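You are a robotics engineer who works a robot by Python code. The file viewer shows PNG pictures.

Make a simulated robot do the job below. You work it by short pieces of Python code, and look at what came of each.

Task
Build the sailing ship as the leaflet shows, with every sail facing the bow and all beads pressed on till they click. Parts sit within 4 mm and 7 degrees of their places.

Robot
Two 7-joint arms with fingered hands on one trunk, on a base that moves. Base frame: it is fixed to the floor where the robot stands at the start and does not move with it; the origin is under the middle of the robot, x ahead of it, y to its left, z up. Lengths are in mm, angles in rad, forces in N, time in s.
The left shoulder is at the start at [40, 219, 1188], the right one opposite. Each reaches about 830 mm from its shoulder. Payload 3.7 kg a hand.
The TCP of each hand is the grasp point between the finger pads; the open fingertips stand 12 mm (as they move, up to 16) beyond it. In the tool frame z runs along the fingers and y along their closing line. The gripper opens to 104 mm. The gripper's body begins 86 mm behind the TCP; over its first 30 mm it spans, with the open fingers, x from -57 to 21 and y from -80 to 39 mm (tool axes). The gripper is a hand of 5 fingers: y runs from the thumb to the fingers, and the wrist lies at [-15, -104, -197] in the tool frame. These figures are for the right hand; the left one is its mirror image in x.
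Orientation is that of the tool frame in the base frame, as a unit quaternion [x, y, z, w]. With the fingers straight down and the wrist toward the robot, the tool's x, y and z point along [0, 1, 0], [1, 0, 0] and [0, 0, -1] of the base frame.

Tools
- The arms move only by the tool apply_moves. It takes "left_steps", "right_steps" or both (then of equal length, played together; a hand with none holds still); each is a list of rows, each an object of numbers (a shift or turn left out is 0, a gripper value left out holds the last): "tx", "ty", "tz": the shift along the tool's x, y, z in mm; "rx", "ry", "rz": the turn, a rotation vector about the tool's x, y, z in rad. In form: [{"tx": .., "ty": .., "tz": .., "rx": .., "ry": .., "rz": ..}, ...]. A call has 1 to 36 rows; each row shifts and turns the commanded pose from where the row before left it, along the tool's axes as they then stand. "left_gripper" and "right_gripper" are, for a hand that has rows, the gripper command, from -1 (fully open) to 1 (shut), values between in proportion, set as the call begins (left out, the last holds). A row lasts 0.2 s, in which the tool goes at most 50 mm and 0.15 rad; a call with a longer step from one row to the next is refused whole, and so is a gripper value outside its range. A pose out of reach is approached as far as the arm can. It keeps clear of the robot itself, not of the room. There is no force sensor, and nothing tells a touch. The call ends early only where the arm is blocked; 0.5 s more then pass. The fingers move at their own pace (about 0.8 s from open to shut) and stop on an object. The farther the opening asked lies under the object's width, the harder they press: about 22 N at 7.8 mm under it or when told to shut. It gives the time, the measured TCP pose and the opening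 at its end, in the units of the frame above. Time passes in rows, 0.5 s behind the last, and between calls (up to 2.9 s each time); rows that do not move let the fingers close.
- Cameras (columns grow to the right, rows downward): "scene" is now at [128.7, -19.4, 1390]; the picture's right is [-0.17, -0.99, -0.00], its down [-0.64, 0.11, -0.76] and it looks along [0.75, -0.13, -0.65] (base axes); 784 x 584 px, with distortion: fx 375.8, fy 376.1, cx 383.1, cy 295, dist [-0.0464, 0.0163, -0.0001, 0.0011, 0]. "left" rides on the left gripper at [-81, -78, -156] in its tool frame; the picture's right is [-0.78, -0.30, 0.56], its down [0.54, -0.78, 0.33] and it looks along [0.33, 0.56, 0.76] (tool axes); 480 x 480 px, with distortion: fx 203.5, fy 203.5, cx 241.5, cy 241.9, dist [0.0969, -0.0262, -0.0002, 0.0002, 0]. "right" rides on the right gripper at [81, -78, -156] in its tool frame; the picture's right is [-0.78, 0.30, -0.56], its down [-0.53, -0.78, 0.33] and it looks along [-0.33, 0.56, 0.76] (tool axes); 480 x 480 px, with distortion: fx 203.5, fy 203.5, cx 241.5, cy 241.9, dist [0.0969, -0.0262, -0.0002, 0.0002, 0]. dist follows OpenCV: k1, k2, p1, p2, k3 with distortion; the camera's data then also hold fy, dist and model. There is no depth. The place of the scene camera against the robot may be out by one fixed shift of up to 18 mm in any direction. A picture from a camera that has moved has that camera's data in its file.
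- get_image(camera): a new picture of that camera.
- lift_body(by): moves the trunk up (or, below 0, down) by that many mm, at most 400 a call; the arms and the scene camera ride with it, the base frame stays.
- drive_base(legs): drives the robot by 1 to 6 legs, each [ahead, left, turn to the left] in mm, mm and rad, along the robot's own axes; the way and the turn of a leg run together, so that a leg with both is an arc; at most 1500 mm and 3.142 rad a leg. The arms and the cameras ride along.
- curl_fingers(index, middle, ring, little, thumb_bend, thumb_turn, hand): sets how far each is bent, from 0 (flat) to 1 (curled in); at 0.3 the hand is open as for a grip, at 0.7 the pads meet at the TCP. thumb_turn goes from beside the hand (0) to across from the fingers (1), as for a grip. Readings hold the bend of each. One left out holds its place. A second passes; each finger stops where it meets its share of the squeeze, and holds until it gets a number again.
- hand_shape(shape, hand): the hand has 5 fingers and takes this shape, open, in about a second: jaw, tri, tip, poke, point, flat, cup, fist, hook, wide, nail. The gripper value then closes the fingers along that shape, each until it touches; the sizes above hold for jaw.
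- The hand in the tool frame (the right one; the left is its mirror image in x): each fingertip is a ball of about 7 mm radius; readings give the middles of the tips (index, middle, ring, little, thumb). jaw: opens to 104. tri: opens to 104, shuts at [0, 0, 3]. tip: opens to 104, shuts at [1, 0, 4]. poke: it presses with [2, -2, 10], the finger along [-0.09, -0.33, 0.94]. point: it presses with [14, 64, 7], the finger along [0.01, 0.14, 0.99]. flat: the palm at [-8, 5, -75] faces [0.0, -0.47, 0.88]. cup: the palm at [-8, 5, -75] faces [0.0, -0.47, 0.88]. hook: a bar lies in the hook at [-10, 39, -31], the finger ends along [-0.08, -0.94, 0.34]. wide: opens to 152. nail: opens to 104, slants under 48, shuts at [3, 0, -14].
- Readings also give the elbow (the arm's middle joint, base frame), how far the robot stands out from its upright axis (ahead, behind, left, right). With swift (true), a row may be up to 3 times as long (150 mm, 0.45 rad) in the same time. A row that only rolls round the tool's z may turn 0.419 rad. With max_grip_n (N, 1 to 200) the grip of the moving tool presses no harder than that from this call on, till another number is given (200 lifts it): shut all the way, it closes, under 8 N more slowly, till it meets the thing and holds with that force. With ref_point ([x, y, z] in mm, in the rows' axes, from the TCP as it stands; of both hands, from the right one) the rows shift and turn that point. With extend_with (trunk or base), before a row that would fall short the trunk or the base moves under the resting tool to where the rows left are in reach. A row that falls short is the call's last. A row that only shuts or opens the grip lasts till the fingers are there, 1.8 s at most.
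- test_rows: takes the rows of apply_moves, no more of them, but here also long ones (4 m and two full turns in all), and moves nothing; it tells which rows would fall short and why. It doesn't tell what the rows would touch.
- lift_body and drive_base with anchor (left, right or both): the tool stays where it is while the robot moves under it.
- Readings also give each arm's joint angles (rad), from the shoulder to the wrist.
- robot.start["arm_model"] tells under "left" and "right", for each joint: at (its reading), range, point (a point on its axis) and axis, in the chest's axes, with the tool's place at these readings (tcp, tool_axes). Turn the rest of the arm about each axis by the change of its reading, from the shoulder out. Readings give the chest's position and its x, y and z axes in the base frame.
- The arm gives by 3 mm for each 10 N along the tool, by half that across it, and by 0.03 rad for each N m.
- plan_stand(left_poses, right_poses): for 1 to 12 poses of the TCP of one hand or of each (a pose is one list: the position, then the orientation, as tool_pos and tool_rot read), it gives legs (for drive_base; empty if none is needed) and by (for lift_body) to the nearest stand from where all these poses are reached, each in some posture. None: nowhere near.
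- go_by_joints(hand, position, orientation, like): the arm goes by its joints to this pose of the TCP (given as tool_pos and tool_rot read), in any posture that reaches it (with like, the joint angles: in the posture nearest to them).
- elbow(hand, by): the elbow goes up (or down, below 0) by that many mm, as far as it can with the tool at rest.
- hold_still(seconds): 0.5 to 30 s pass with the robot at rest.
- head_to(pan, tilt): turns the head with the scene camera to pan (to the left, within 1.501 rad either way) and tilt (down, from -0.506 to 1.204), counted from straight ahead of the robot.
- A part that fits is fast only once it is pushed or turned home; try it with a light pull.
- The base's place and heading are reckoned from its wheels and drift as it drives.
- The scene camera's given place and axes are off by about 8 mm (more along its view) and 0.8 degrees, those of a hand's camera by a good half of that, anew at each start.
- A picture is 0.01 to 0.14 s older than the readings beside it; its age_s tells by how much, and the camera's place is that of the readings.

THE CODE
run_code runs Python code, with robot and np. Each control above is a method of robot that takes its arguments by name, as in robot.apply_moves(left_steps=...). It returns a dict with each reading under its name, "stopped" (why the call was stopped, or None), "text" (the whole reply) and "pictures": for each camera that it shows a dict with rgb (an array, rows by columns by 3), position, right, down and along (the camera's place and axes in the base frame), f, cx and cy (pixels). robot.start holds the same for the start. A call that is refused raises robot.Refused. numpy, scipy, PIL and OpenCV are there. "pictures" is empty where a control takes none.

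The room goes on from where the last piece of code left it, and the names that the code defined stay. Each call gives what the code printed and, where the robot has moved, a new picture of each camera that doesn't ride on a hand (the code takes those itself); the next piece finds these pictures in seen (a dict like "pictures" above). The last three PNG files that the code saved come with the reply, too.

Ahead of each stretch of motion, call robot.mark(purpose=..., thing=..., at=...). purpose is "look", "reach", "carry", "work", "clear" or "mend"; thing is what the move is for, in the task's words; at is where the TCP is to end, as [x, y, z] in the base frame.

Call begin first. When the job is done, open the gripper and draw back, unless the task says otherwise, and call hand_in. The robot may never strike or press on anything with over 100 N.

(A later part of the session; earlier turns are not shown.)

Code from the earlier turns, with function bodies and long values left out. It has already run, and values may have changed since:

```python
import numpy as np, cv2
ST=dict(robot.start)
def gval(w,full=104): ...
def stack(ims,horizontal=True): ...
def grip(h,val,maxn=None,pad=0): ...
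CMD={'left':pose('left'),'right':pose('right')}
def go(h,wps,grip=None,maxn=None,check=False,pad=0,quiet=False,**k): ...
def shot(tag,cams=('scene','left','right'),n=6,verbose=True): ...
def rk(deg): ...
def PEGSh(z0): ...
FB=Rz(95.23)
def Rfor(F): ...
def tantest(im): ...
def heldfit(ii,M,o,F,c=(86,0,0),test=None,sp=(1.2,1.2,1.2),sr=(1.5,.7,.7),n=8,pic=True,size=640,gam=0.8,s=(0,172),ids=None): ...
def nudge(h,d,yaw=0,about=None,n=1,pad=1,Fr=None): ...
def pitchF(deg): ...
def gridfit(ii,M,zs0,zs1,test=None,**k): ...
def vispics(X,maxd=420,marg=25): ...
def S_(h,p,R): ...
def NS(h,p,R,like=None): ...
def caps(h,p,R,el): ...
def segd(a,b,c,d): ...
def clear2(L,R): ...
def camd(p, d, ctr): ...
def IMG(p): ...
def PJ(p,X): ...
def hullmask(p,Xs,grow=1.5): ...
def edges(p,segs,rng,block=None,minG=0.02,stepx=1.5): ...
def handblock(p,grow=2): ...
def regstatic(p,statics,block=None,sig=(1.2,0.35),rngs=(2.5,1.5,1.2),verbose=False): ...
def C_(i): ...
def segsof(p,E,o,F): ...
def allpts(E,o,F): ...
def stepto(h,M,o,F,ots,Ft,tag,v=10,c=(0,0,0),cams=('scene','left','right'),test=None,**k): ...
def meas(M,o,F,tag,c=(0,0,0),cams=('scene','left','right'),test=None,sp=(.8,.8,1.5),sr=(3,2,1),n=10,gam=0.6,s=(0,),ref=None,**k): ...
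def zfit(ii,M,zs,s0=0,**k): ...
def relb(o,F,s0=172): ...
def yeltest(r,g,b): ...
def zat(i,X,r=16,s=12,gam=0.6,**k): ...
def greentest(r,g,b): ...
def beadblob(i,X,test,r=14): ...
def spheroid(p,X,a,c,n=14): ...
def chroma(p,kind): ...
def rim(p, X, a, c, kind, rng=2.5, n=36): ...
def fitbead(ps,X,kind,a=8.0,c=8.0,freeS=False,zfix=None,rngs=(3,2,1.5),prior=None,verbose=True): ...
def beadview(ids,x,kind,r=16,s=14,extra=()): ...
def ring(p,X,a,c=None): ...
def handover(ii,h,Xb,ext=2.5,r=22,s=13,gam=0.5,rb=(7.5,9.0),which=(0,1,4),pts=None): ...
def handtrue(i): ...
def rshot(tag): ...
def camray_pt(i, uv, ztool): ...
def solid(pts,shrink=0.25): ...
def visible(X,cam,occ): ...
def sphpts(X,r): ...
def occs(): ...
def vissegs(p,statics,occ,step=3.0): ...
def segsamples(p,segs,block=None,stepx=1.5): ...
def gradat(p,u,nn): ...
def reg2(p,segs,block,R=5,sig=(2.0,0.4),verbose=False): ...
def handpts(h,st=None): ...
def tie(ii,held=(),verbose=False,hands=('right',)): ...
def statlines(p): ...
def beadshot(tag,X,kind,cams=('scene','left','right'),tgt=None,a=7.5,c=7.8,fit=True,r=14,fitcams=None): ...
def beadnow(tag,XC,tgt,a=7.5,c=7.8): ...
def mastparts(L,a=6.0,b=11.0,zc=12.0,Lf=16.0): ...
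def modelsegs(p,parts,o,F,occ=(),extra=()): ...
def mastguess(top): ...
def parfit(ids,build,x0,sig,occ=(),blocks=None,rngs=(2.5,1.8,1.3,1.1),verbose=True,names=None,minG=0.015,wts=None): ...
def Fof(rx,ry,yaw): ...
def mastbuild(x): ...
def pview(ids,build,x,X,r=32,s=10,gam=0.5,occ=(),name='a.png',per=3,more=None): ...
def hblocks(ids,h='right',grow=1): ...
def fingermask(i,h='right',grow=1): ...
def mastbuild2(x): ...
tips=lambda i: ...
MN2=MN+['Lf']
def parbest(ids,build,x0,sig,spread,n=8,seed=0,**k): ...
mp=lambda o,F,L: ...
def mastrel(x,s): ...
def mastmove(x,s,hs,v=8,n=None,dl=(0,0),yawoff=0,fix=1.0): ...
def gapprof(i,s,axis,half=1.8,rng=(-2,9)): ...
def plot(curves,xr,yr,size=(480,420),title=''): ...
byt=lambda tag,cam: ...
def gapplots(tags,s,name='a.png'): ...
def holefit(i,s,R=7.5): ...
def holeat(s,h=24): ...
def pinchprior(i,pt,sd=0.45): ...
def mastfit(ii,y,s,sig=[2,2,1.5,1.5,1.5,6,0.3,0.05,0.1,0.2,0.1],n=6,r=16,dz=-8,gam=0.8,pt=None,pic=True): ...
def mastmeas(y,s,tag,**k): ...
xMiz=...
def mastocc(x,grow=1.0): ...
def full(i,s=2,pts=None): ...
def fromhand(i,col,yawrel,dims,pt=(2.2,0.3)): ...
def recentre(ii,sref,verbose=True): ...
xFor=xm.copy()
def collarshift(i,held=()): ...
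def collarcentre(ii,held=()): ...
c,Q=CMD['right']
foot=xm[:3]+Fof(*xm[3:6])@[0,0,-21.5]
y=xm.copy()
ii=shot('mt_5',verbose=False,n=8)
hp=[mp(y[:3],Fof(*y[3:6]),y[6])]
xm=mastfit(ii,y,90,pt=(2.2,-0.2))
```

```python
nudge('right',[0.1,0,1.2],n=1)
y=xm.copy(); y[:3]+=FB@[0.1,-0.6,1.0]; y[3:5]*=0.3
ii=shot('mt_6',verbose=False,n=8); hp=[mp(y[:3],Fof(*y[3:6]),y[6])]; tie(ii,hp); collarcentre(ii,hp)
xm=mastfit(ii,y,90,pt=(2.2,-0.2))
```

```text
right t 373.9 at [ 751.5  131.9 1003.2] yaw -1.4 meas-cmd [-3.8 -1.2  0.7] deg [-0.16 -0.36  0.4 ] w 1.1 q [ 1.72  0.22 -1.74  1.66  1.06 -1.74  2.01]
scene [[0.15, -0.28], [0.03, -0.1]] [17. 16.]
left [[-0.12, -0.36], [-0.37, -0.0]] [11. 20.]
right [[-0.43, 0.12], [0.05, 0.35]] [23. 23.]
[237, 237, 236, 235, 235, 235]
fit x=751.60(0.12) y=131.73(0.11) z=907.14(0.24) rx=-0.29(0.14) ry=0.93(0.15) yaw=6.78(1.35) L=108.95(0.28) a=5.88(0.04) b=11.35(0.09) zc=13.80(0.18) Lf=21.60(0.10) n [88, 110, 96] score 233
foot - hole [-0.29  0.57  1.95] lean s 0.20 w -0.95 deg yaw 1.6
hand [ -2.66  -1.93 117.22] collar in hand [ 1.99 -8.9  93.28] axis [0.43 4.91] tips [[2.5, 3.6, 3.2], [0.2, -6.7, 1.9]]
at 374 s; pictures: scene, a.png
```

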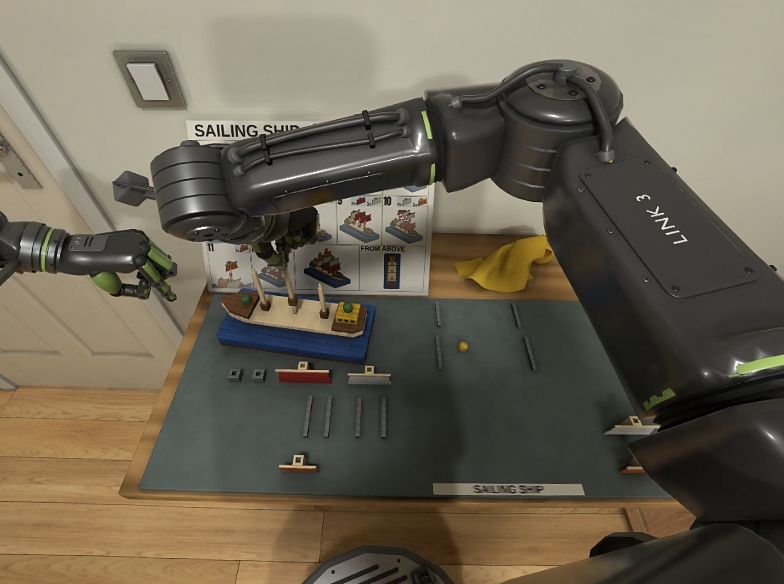

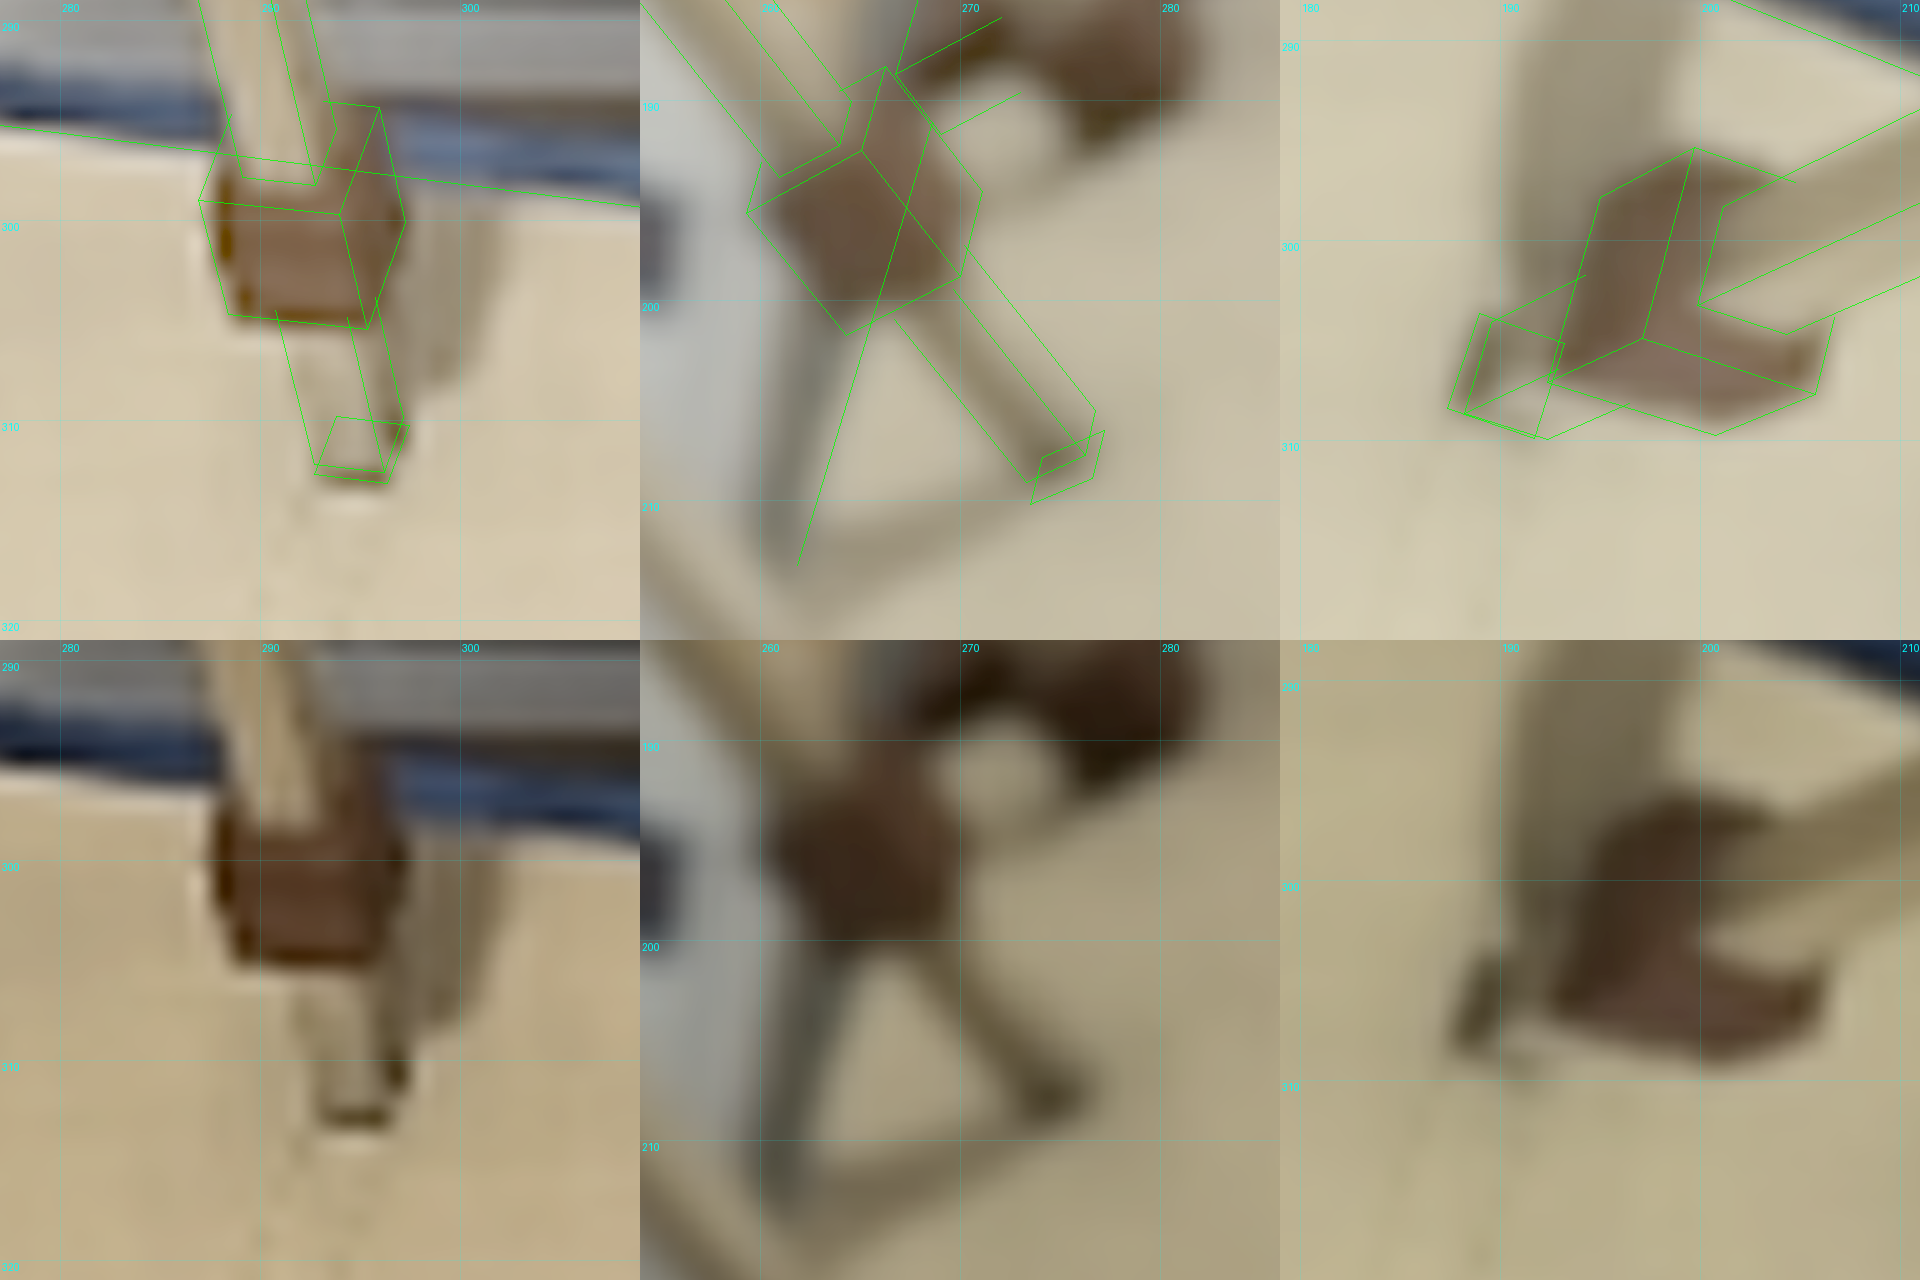

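```python
y=mastmove(xm,90,[0.9],n=1,fix=0.8,dl=(0,-0.4))
ii=shot('mt_7',verbose=False,n=8); hp=[mp(y[:3],Fof(*y[3:6]),y[6])]; tie(ii,hp); collarcentre(ii,hp)
xm=mastfit(ii,y,90,pt=(2.2,-0.2))
```

```text
right t 374.7 at [ 751.   131.6 1001.1] yaw -3.0 meas-cmd [-3.7 -1.4 -0.4] deg [ 0.15 -0.1   0.03] w 0.8 q [ 1.72  0.21 -1.74  1.66  1.05 -1.76  2.04]
scene [[0.15, -0.19], [0.08, -0.21]] [17. 16.]
left [[-0.19, -0.62], [-0.83, -0.25]] [13. 20.]
right [[-0.87, 0.05], [-0.24, 0.22]] [21. 25.]
[232, 232, 232, 231, 231, 230]
fit x=752.08(0.11) y=132.39(0.10) z=905.46(0.22) rx=-0.04(0.12) ry=0.54(0.14) yaw=4.48(1.30) L=109.07(0.27) a=5.88(0.04) b=11.33(0.09) zc=13.75(0.18) Lf=21.60(0.10) n [95, 105, 94] score 229
foot - hole [ 0.41 -0.12  0.26] lean s -0.01 w -0.54 deg yaw -0.8
hand [ -2.39  -1.39 116.58] collar in hand [ 2.15 -8.84 94.34] axis [0.35 5.03] tips [[2.3, 3.3, 3.6], [1.8, -6.7, 2.0]]
at 375 s; pictures: scene, a.png
```

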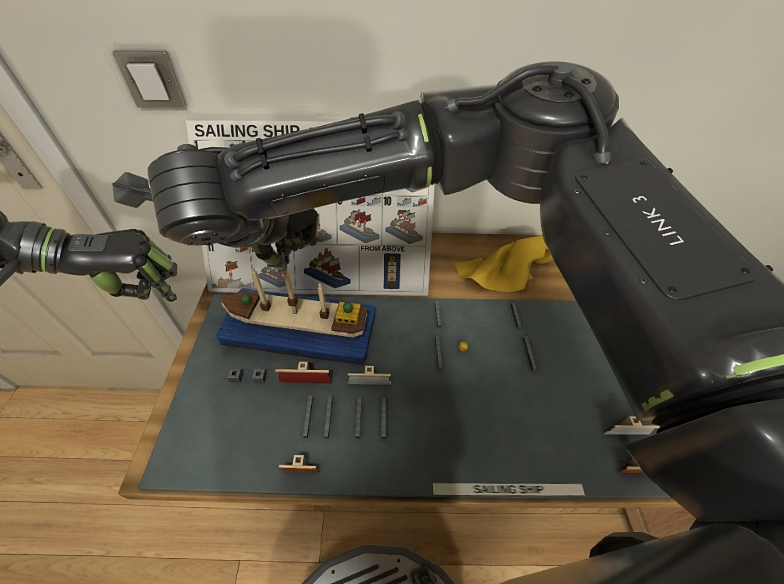

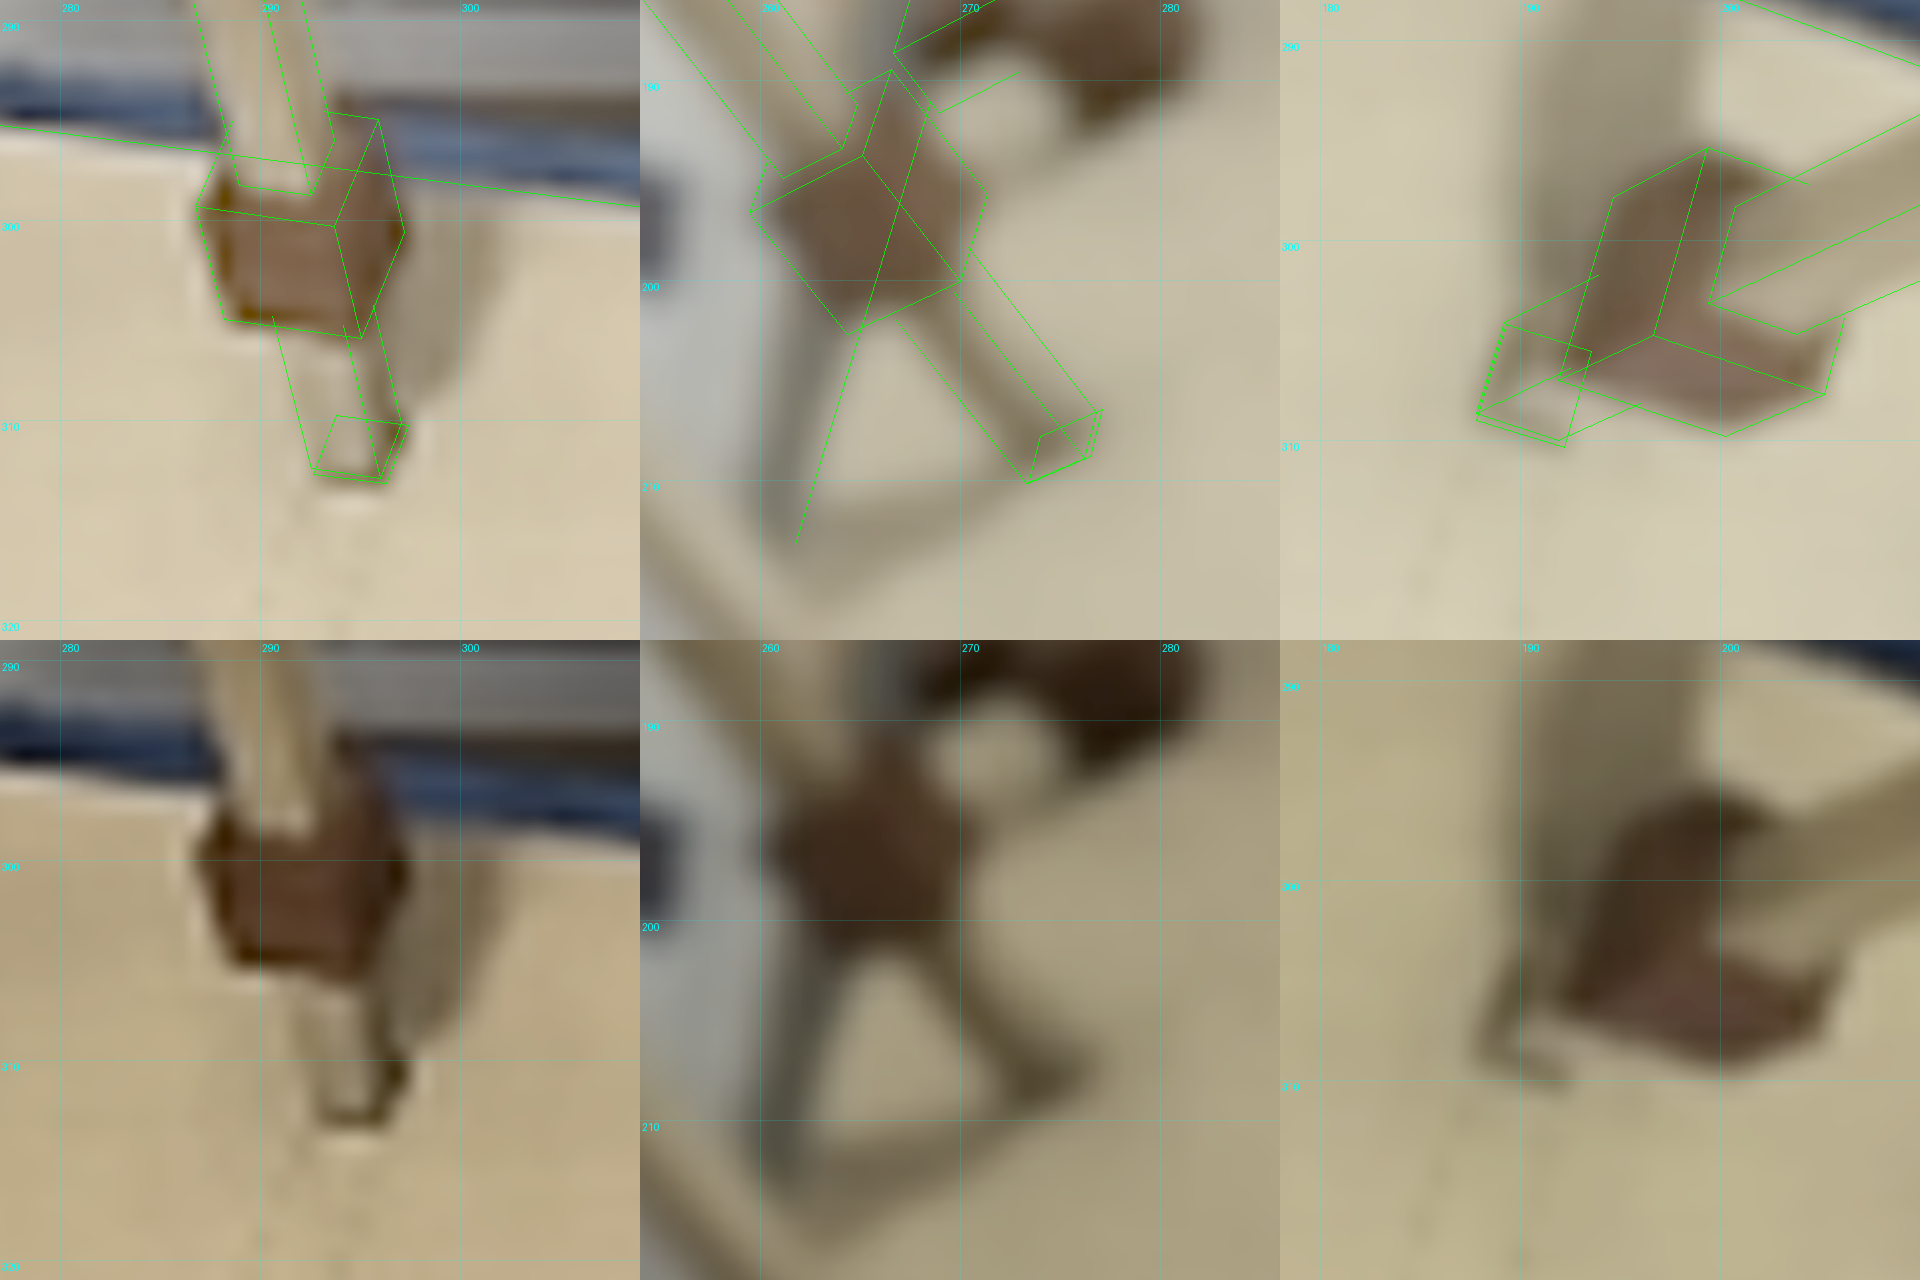

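```python
c,Q=CMD['right']
go('right',[(c+FB@[-0.25,-0.1,0],Q),(c+FB@[-0.25,-0.1,-3.5],Q)],n=3,blend=1,pad=1)
y=xm.copy(); y[:3]+=FB@[-0.25,-0.1,-3.0]
ii=shot('mt_in2',verbose=False,n=8); hp=[mp(y[:3],Fof(*y[3:6]),y[6])]; tie(ii,hp); collarcentre(ii,hp)
xm=mastfit(ii,y,90,sig=[2,2,2.5,1.5,1.5,6,0.3,0.05,0.1,0.2,0.1],pt=(2.2,-0.2))
```

```text
right t 375.7 at [750.8 131.3 997.2] yaw -3.0 meas-cmd [-4.1 -1.4 -0.8] deg [ 0.15 -0.1   0.03] w 0.8 q [ 1.71  0.21 -1.74  1.66  1.05 -1.76  2.05]
scene [[0.15, -0.4], [0.1, -0.25]] [17. 16.]
left [[-0.63, -0.14], [-0.99, -0.44]] [13. 20.]
right [[-0.59, 0.16], [-0.21, 0.37]] [22. 25.]
[223, 223, 223, 223, 222, 222]
fit x=751.94(0.11) y=132.05(0.11) z=901.97(0.26) rx=0.03(0.13) ry=0.41(0.14) yaw=3.57(1.40) L=109.20(0.28) a=5.90(0.04) b=11.33(0.09) zc=13.68(0.18) Lf=21.60(0.10) n [91, 103, 95] score 226
foot - hole [ 0.11 -0.   -3.23] lean s -0.06 w -0.41 deg yaw -1.7
hand [ -2.98  -1.06 113.05] collar in hand [ 2.35 -8.77 94.3 ] axis [0.34 4.93] tips [[2.3, 3.3, 3.6], [1.8, -6.7, 2.0]]
at 376 s; pictures: scene, a.png
```

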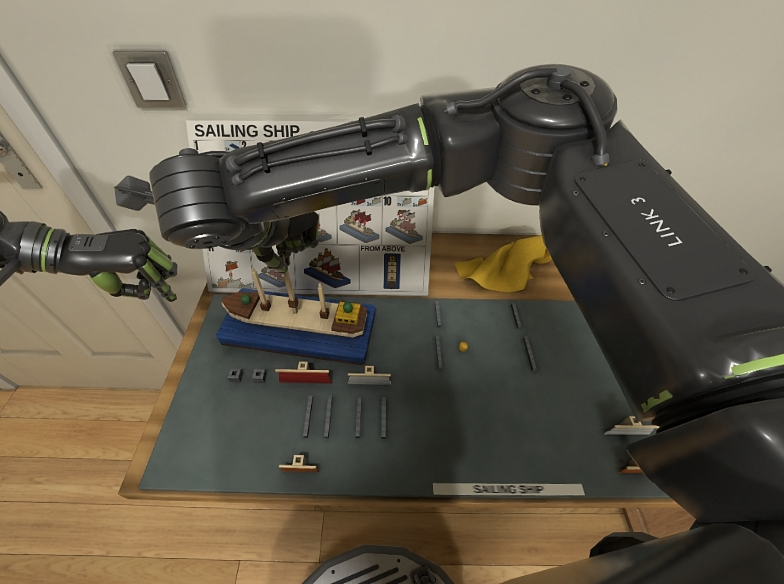

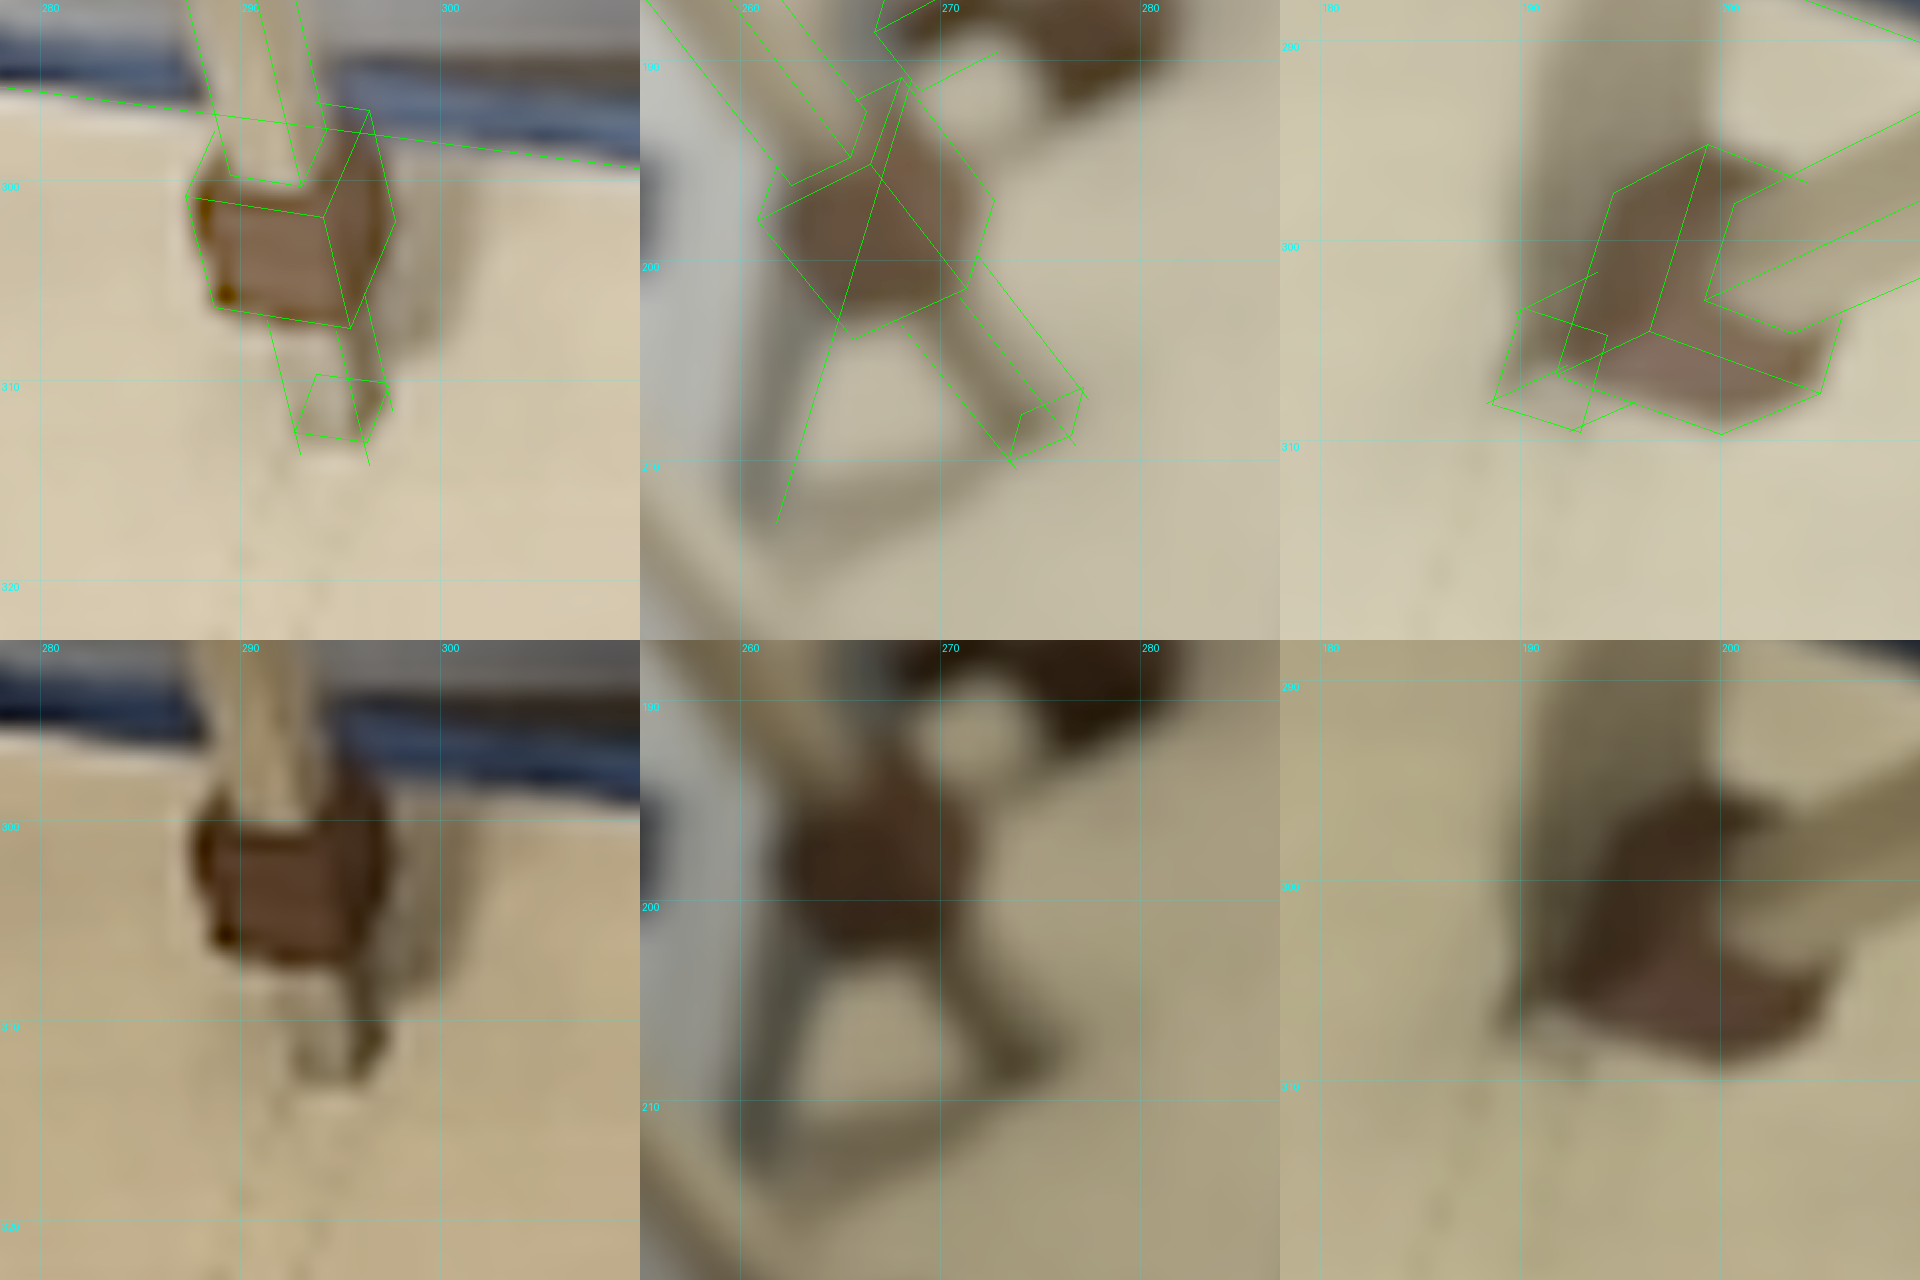

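```python
import inspect
robot.mark(purpose='carry',thing='tall mast',at=[752,132,980])
print(ST['right_fingertips'])
nudge('right',[0,0.2,-8],n=3)
print(ST['right_fingertips'])
y=xm.copy(); y[2]-=8
xm2,ii=mastmeas(y,90,'tall_in8')
```

```text
[[2.3, 3.3, 3.6], [-8.6, -2.8, -57.0], [-24.8, -4.9, -63.7], [-36.1, -6.1, -69.1], [1.8, -6.7, 2.0]]
right t 376.6 at [751.  131.7 989.6] yaw -3.0 meas-cmd [-3.7 -1.  -0.4] deg [ 0.15 -0.1   0.03] w 0.8 q [ 1.7   0.21 -1.75  1.66  1.03 -1.75  2.05]
[[2.3, 3.3, 3.6], [-8.6, -2.8, -57.0], [-24.8, -4.9, -63.7], [-36.1, -6.1, -69.1], [1.8, -6.7, 2.0]]
[208, 207, 207, 207, 207, 206]
fit x=751.53(0.13) y=131.91(0.13) z=894.87(0.26) rx=-0.02(0.14) ry=0.62(0.16) yaw=2.23(1.51) L=109.40(0.28) a=5.92(0.04) b=11.33(0.09) zc=13.77(0.19) Lf=21.60(0.10) n [82, 98, 88] score 207
foot - hole [-1.000e-02  4.900e-01 -1.033e+01] lean s -0.04 w -0.61 deg yaw -3.0
hand [ -3.28  -1.03 105.37] collar in hand [ 2.49 -9.1  93.69] axis [0.39 5.11] tips [[2.3, 3.3, 3.6], [1.8, -6.7, 2.0]]
at 377 s; pictures: scene, a.png
```

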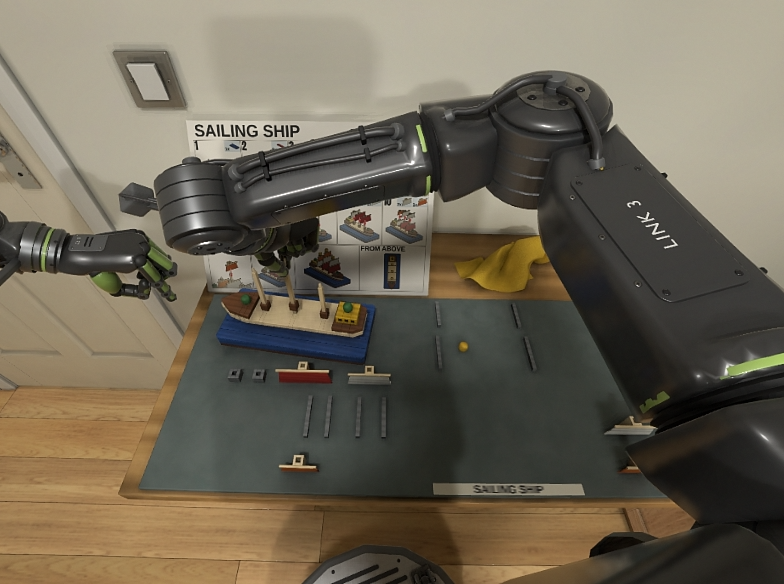

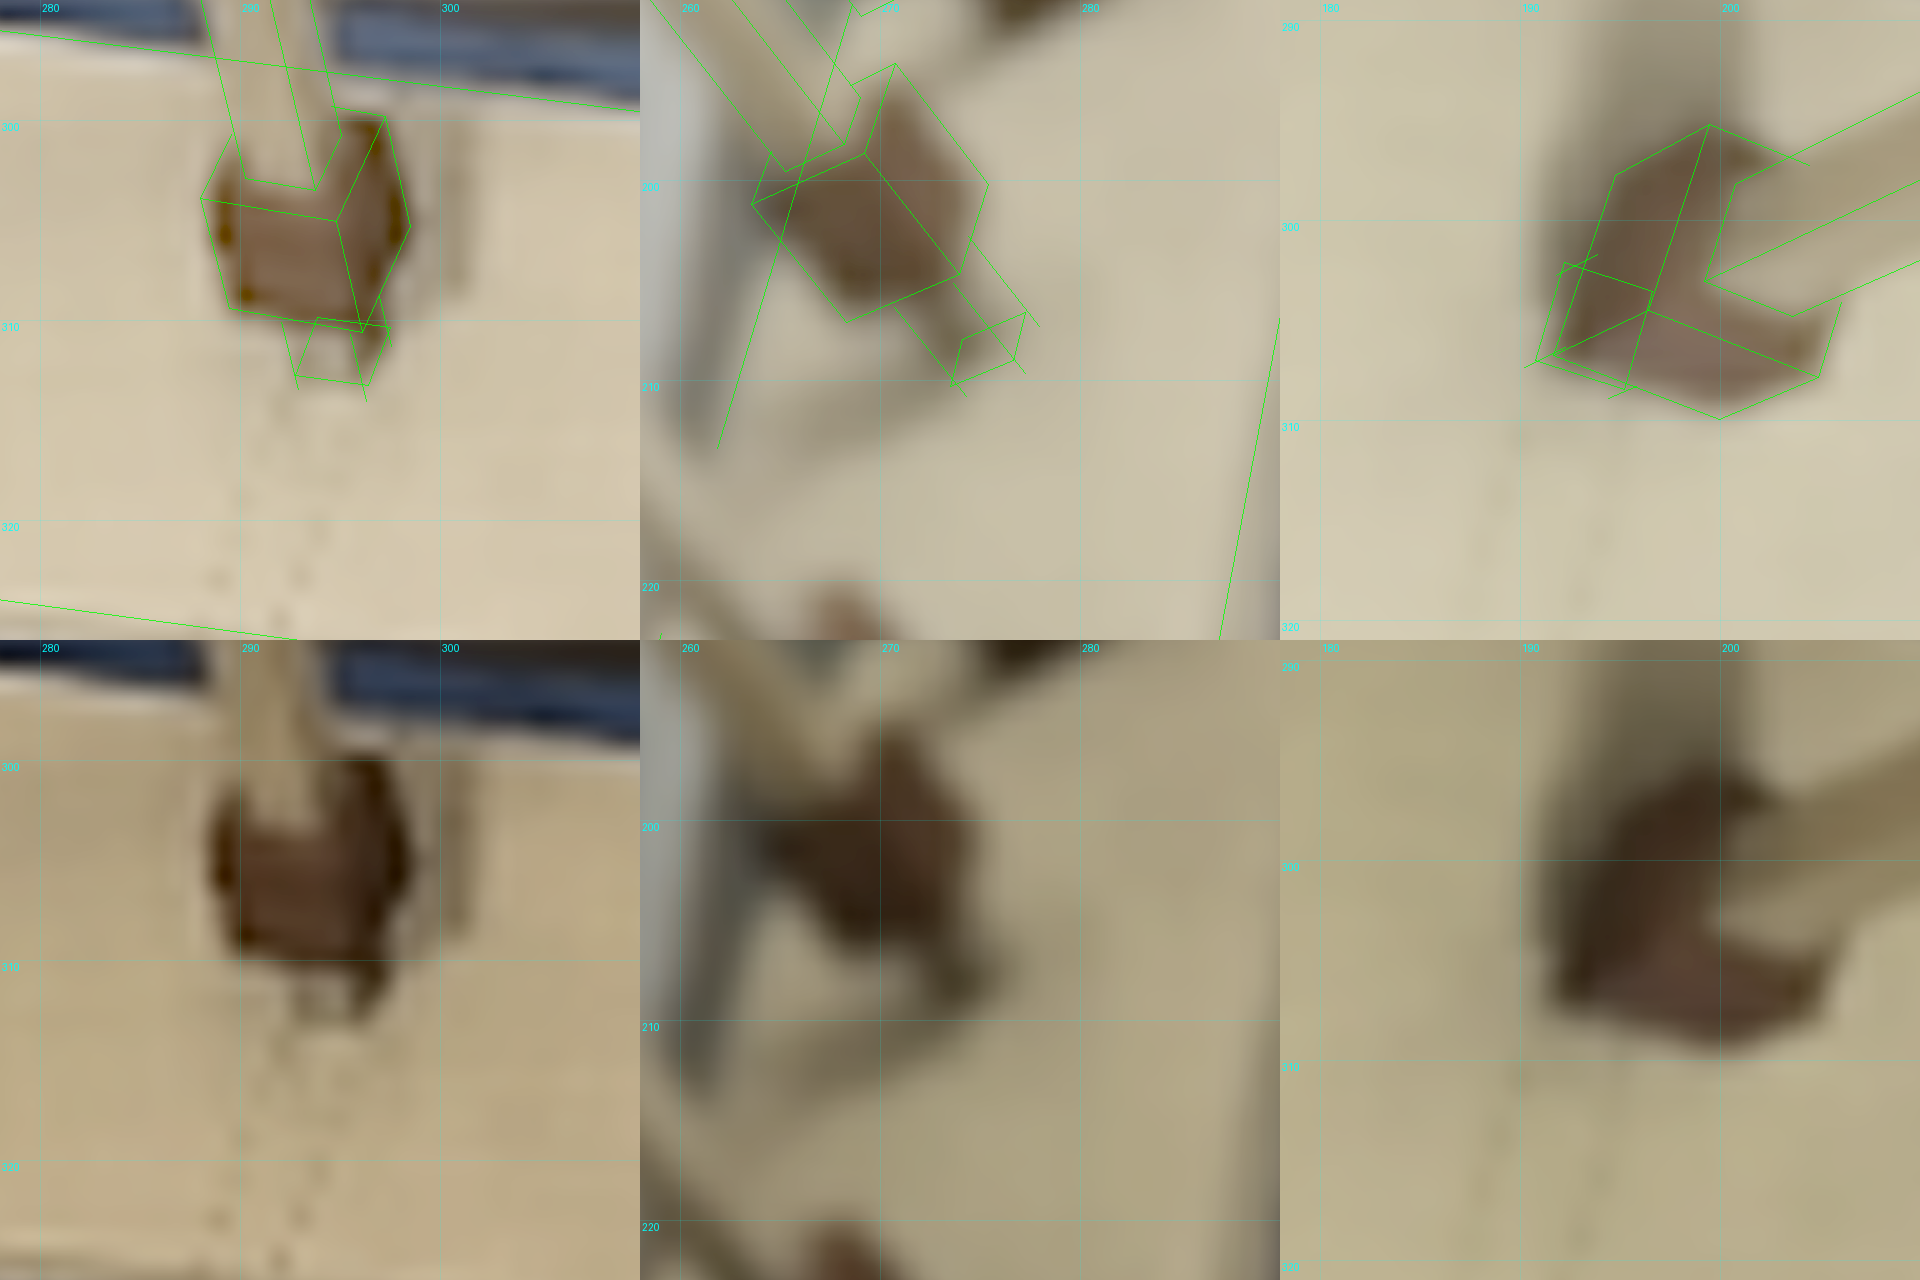

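```python
nudge('right',[0,0.0,-11.8],n=4)
print(ST['right_fingertips'])
y=xm2.copy(); y[2]=883.7
xm3,ii=mastmeas(y,90,'tall_seated',dz=4)
```

```text
right t 378.0 at [751.7 129.8 978.2] yaw -3.0 meas-cmd [-3.  -2.9 -0. ] deg [ 0.15 -0.1   0.03] w 1.7 q [ 1.68  0.21 -1.76  1.66  1.01 -1.74  2.06]
[[2.3, 3.3, 3.6], [-8.6, -2.8, -57.0], [-24.8, -4.9, -63.7], [-36.1, -6.1, -69.1], [0.0, -7.5, 1.8]]
[198, 197, 197, 196, 196, 195]
fit x=751.72(0.14) y=131.59(0.12) z=884.69(0.28) rx=0.25(0.14) ry=0.91(0.17) yaw=3.48(1.38) L=109.22(0.27) a=5.90(0.04) b=11.32(0.09) zc=13.74(0.19) Lf=21.60(0.10) n [64, 90, 101] score 194
foot - hole [ -0.23   0.44 -20.5 ] lean s -0.33 w -0.88 deg yaw -1.8
hand [-3.97 -1.69 94.04] collar in hand [ 2.64 -9.59 92.5 ] axis [0.22 5.44] tips [[2.3, 3.3, 3.6], [0.0, -7.5, 1.8]]
at 378 s; pictures: scene, a.png
```

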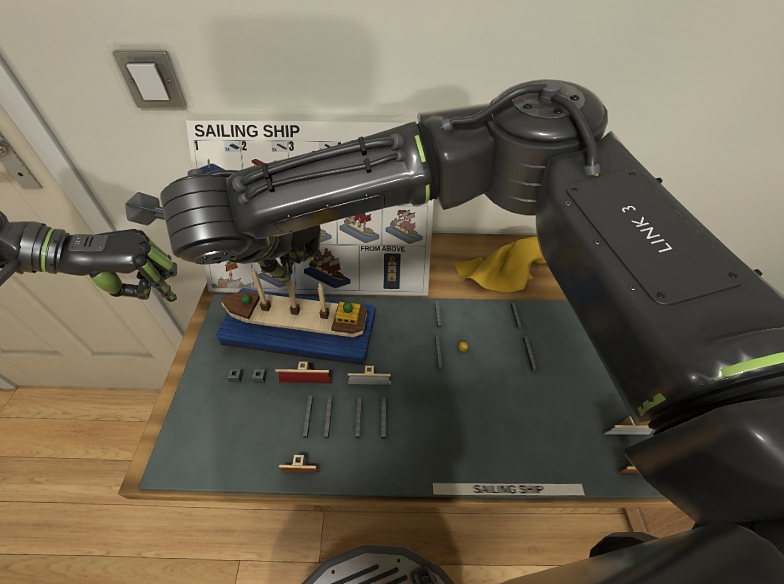

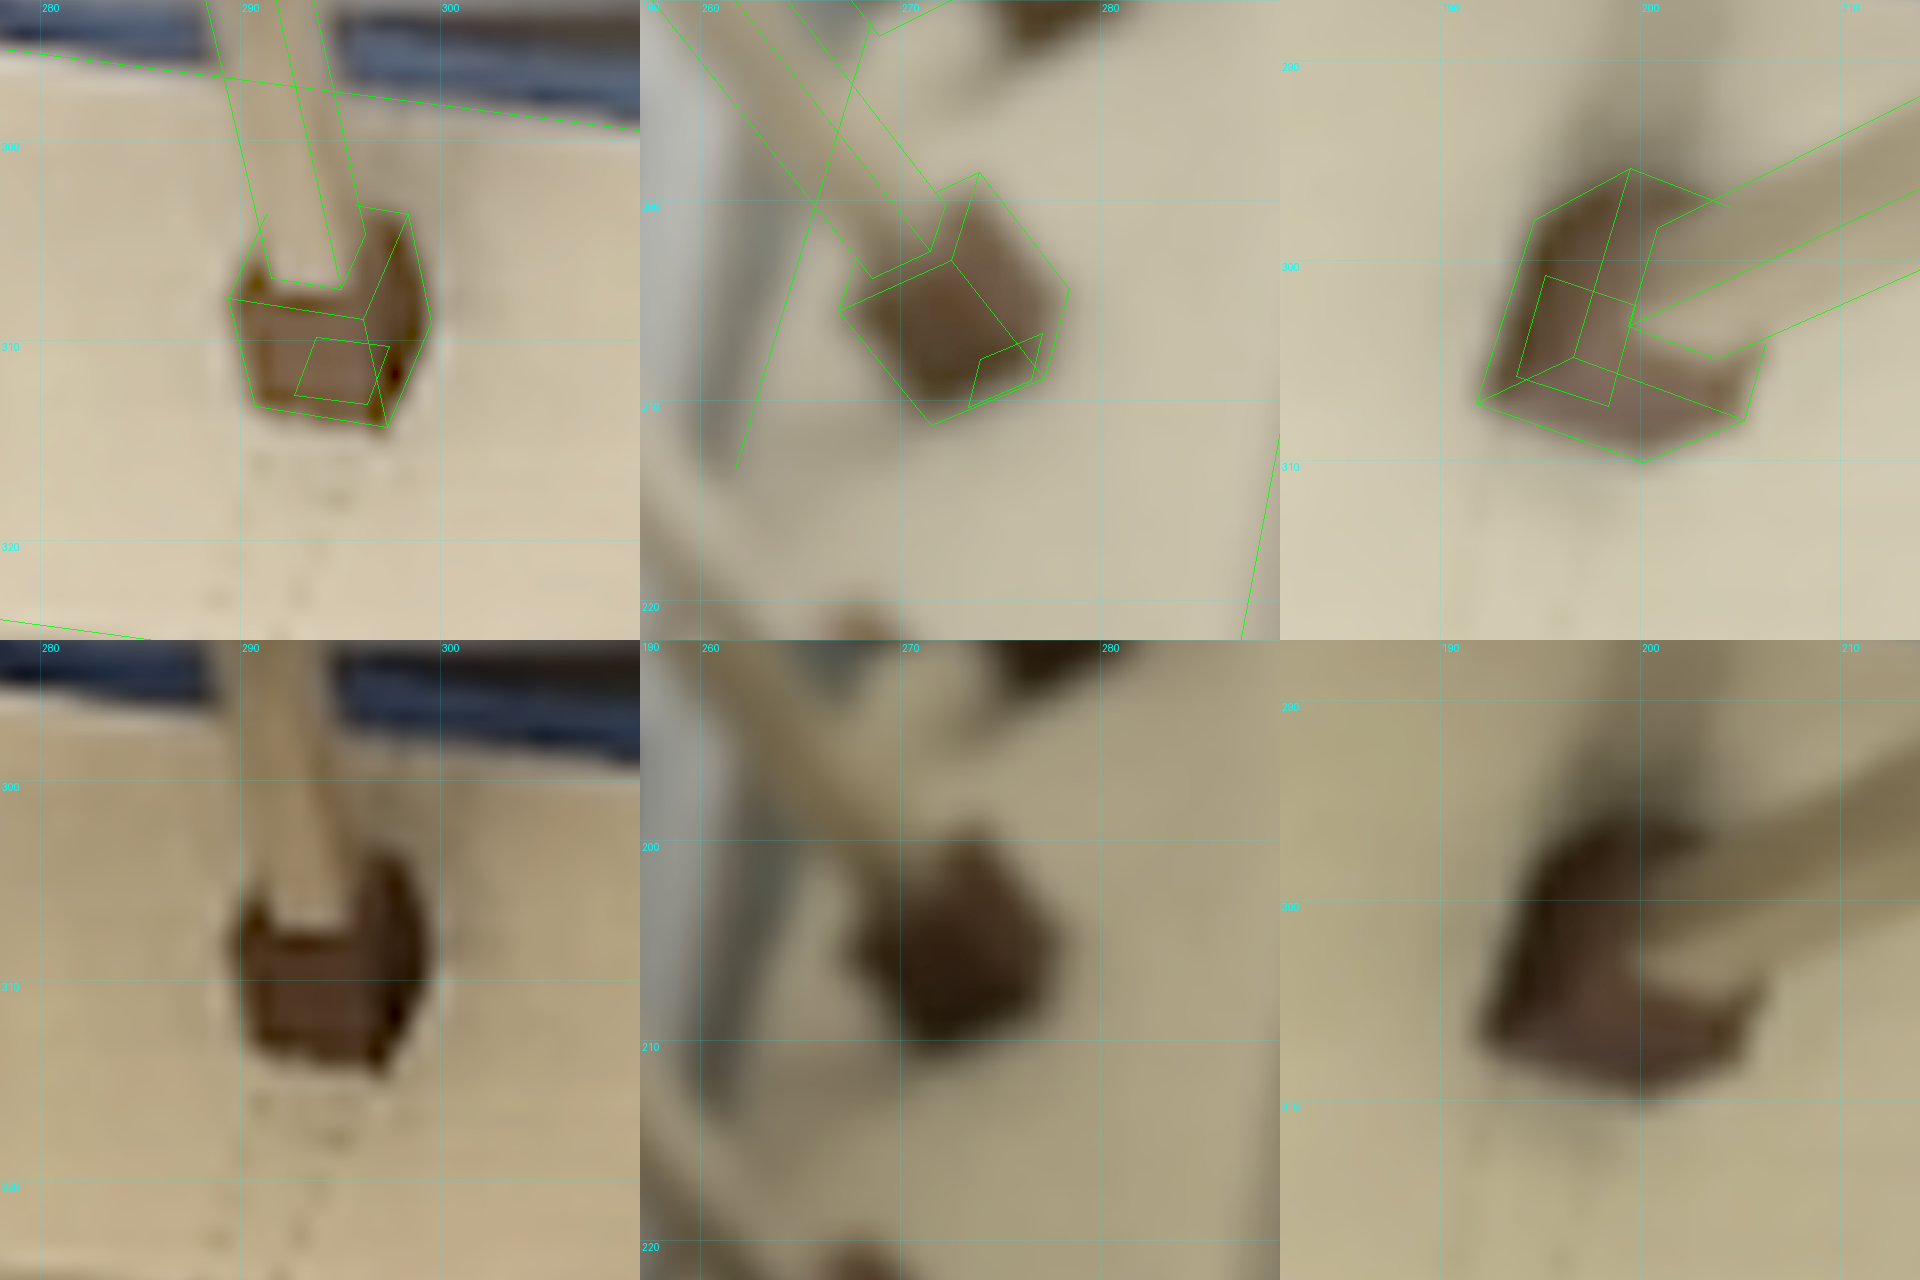

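```python
print(np.round(xMiz,2),np.round(xFor,2))
robot.mark(purpose='clear',thing='tall mast',at=[752,131,1020])
grip('right',gval(30))
ii=shot('tall_free',verbose=False,n=8); y=xm3.copy(); tie(ii,[mp(y[:3],Fof(*y[3:6]),y[6])])
ids=list(ii.values())
xMai=parbest(ids,mastbuild2,y,[2,2,1.5,1.5,1.5,6,0.3,0.05,0.1,0.2,0.1],np.array([.6,.6,.6,.4,.4,2,0,0,0,0,0]),occ=occs(),blocks=hblocks(ids,grow=0),names=MN2,n=6,minG=0.012,rngs=(2,1.5,1.2))
mastrel(xMai,90)
im=pview(ids,mastbuild2,xMai,xMai[:3]+[0,0,50],r=64,s=None,occ=occs(),name=None,more=statlines)
stack([im,stack([zat(i,xMai[:3]+[0,0,50],r=64,s=5,gam=0.7) for i in ids])],horizontal=False).save('a.png')
```

```text
[7.5593e+02 8.2880e+01 8.8423e+02 1.5000e-01 2.0000e-01 3.4900e+00
 7.0290e+01 6.2700e+00 1.1600e+01 1.2930e+01 2.1560e+01] [ 7.4747e+02  1.8129e+02  8.8375e+02 -2.8000e-01 -3.0000e-02  7.4400e+00
  8.5500e+01  5.7900e+00  1.1240e+01  1.3660e+01  2.1480e+01]
right [751.4 130.9 979. ] yaw -3.0 z-axis [ 0.082  0.009 -0.997] w 28.3 q [ 1.67  0.21 -1.76  1.66  1.01 -1.74  2.07] elbow [731.1, -153.7, 1216.5]
t 379.5 stopped None chest [294.8, -119.5, 1187.7]
[[0.0, 21.7, 4.2], [-8.2, -3.3, -48.5], [-24.5, -6.9, -55.3], [-36.1, -8.3, -61.7], [0.0, -23.0, 2.8]]
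[278, 278, 278, 278, 277, 258]
fit x=751.61(0.15) y=131.87(0.13) z=884.77(0.27) rx=-0.48(0.11) ry=0.22(0.13) yaw=4.82(1.34) L=109.09(0.26) a=5.90(0.04) b=11.34(0.09) zc=13.72(0.18) Lf=21.60(0.10) n [96, 118, 123] score 271
foot - hole [ -0.24   0.28 -20.43] lean s 0.46 w -0.26 deg yaw -0.4
at 380 s; pictures: scene, a.png
```

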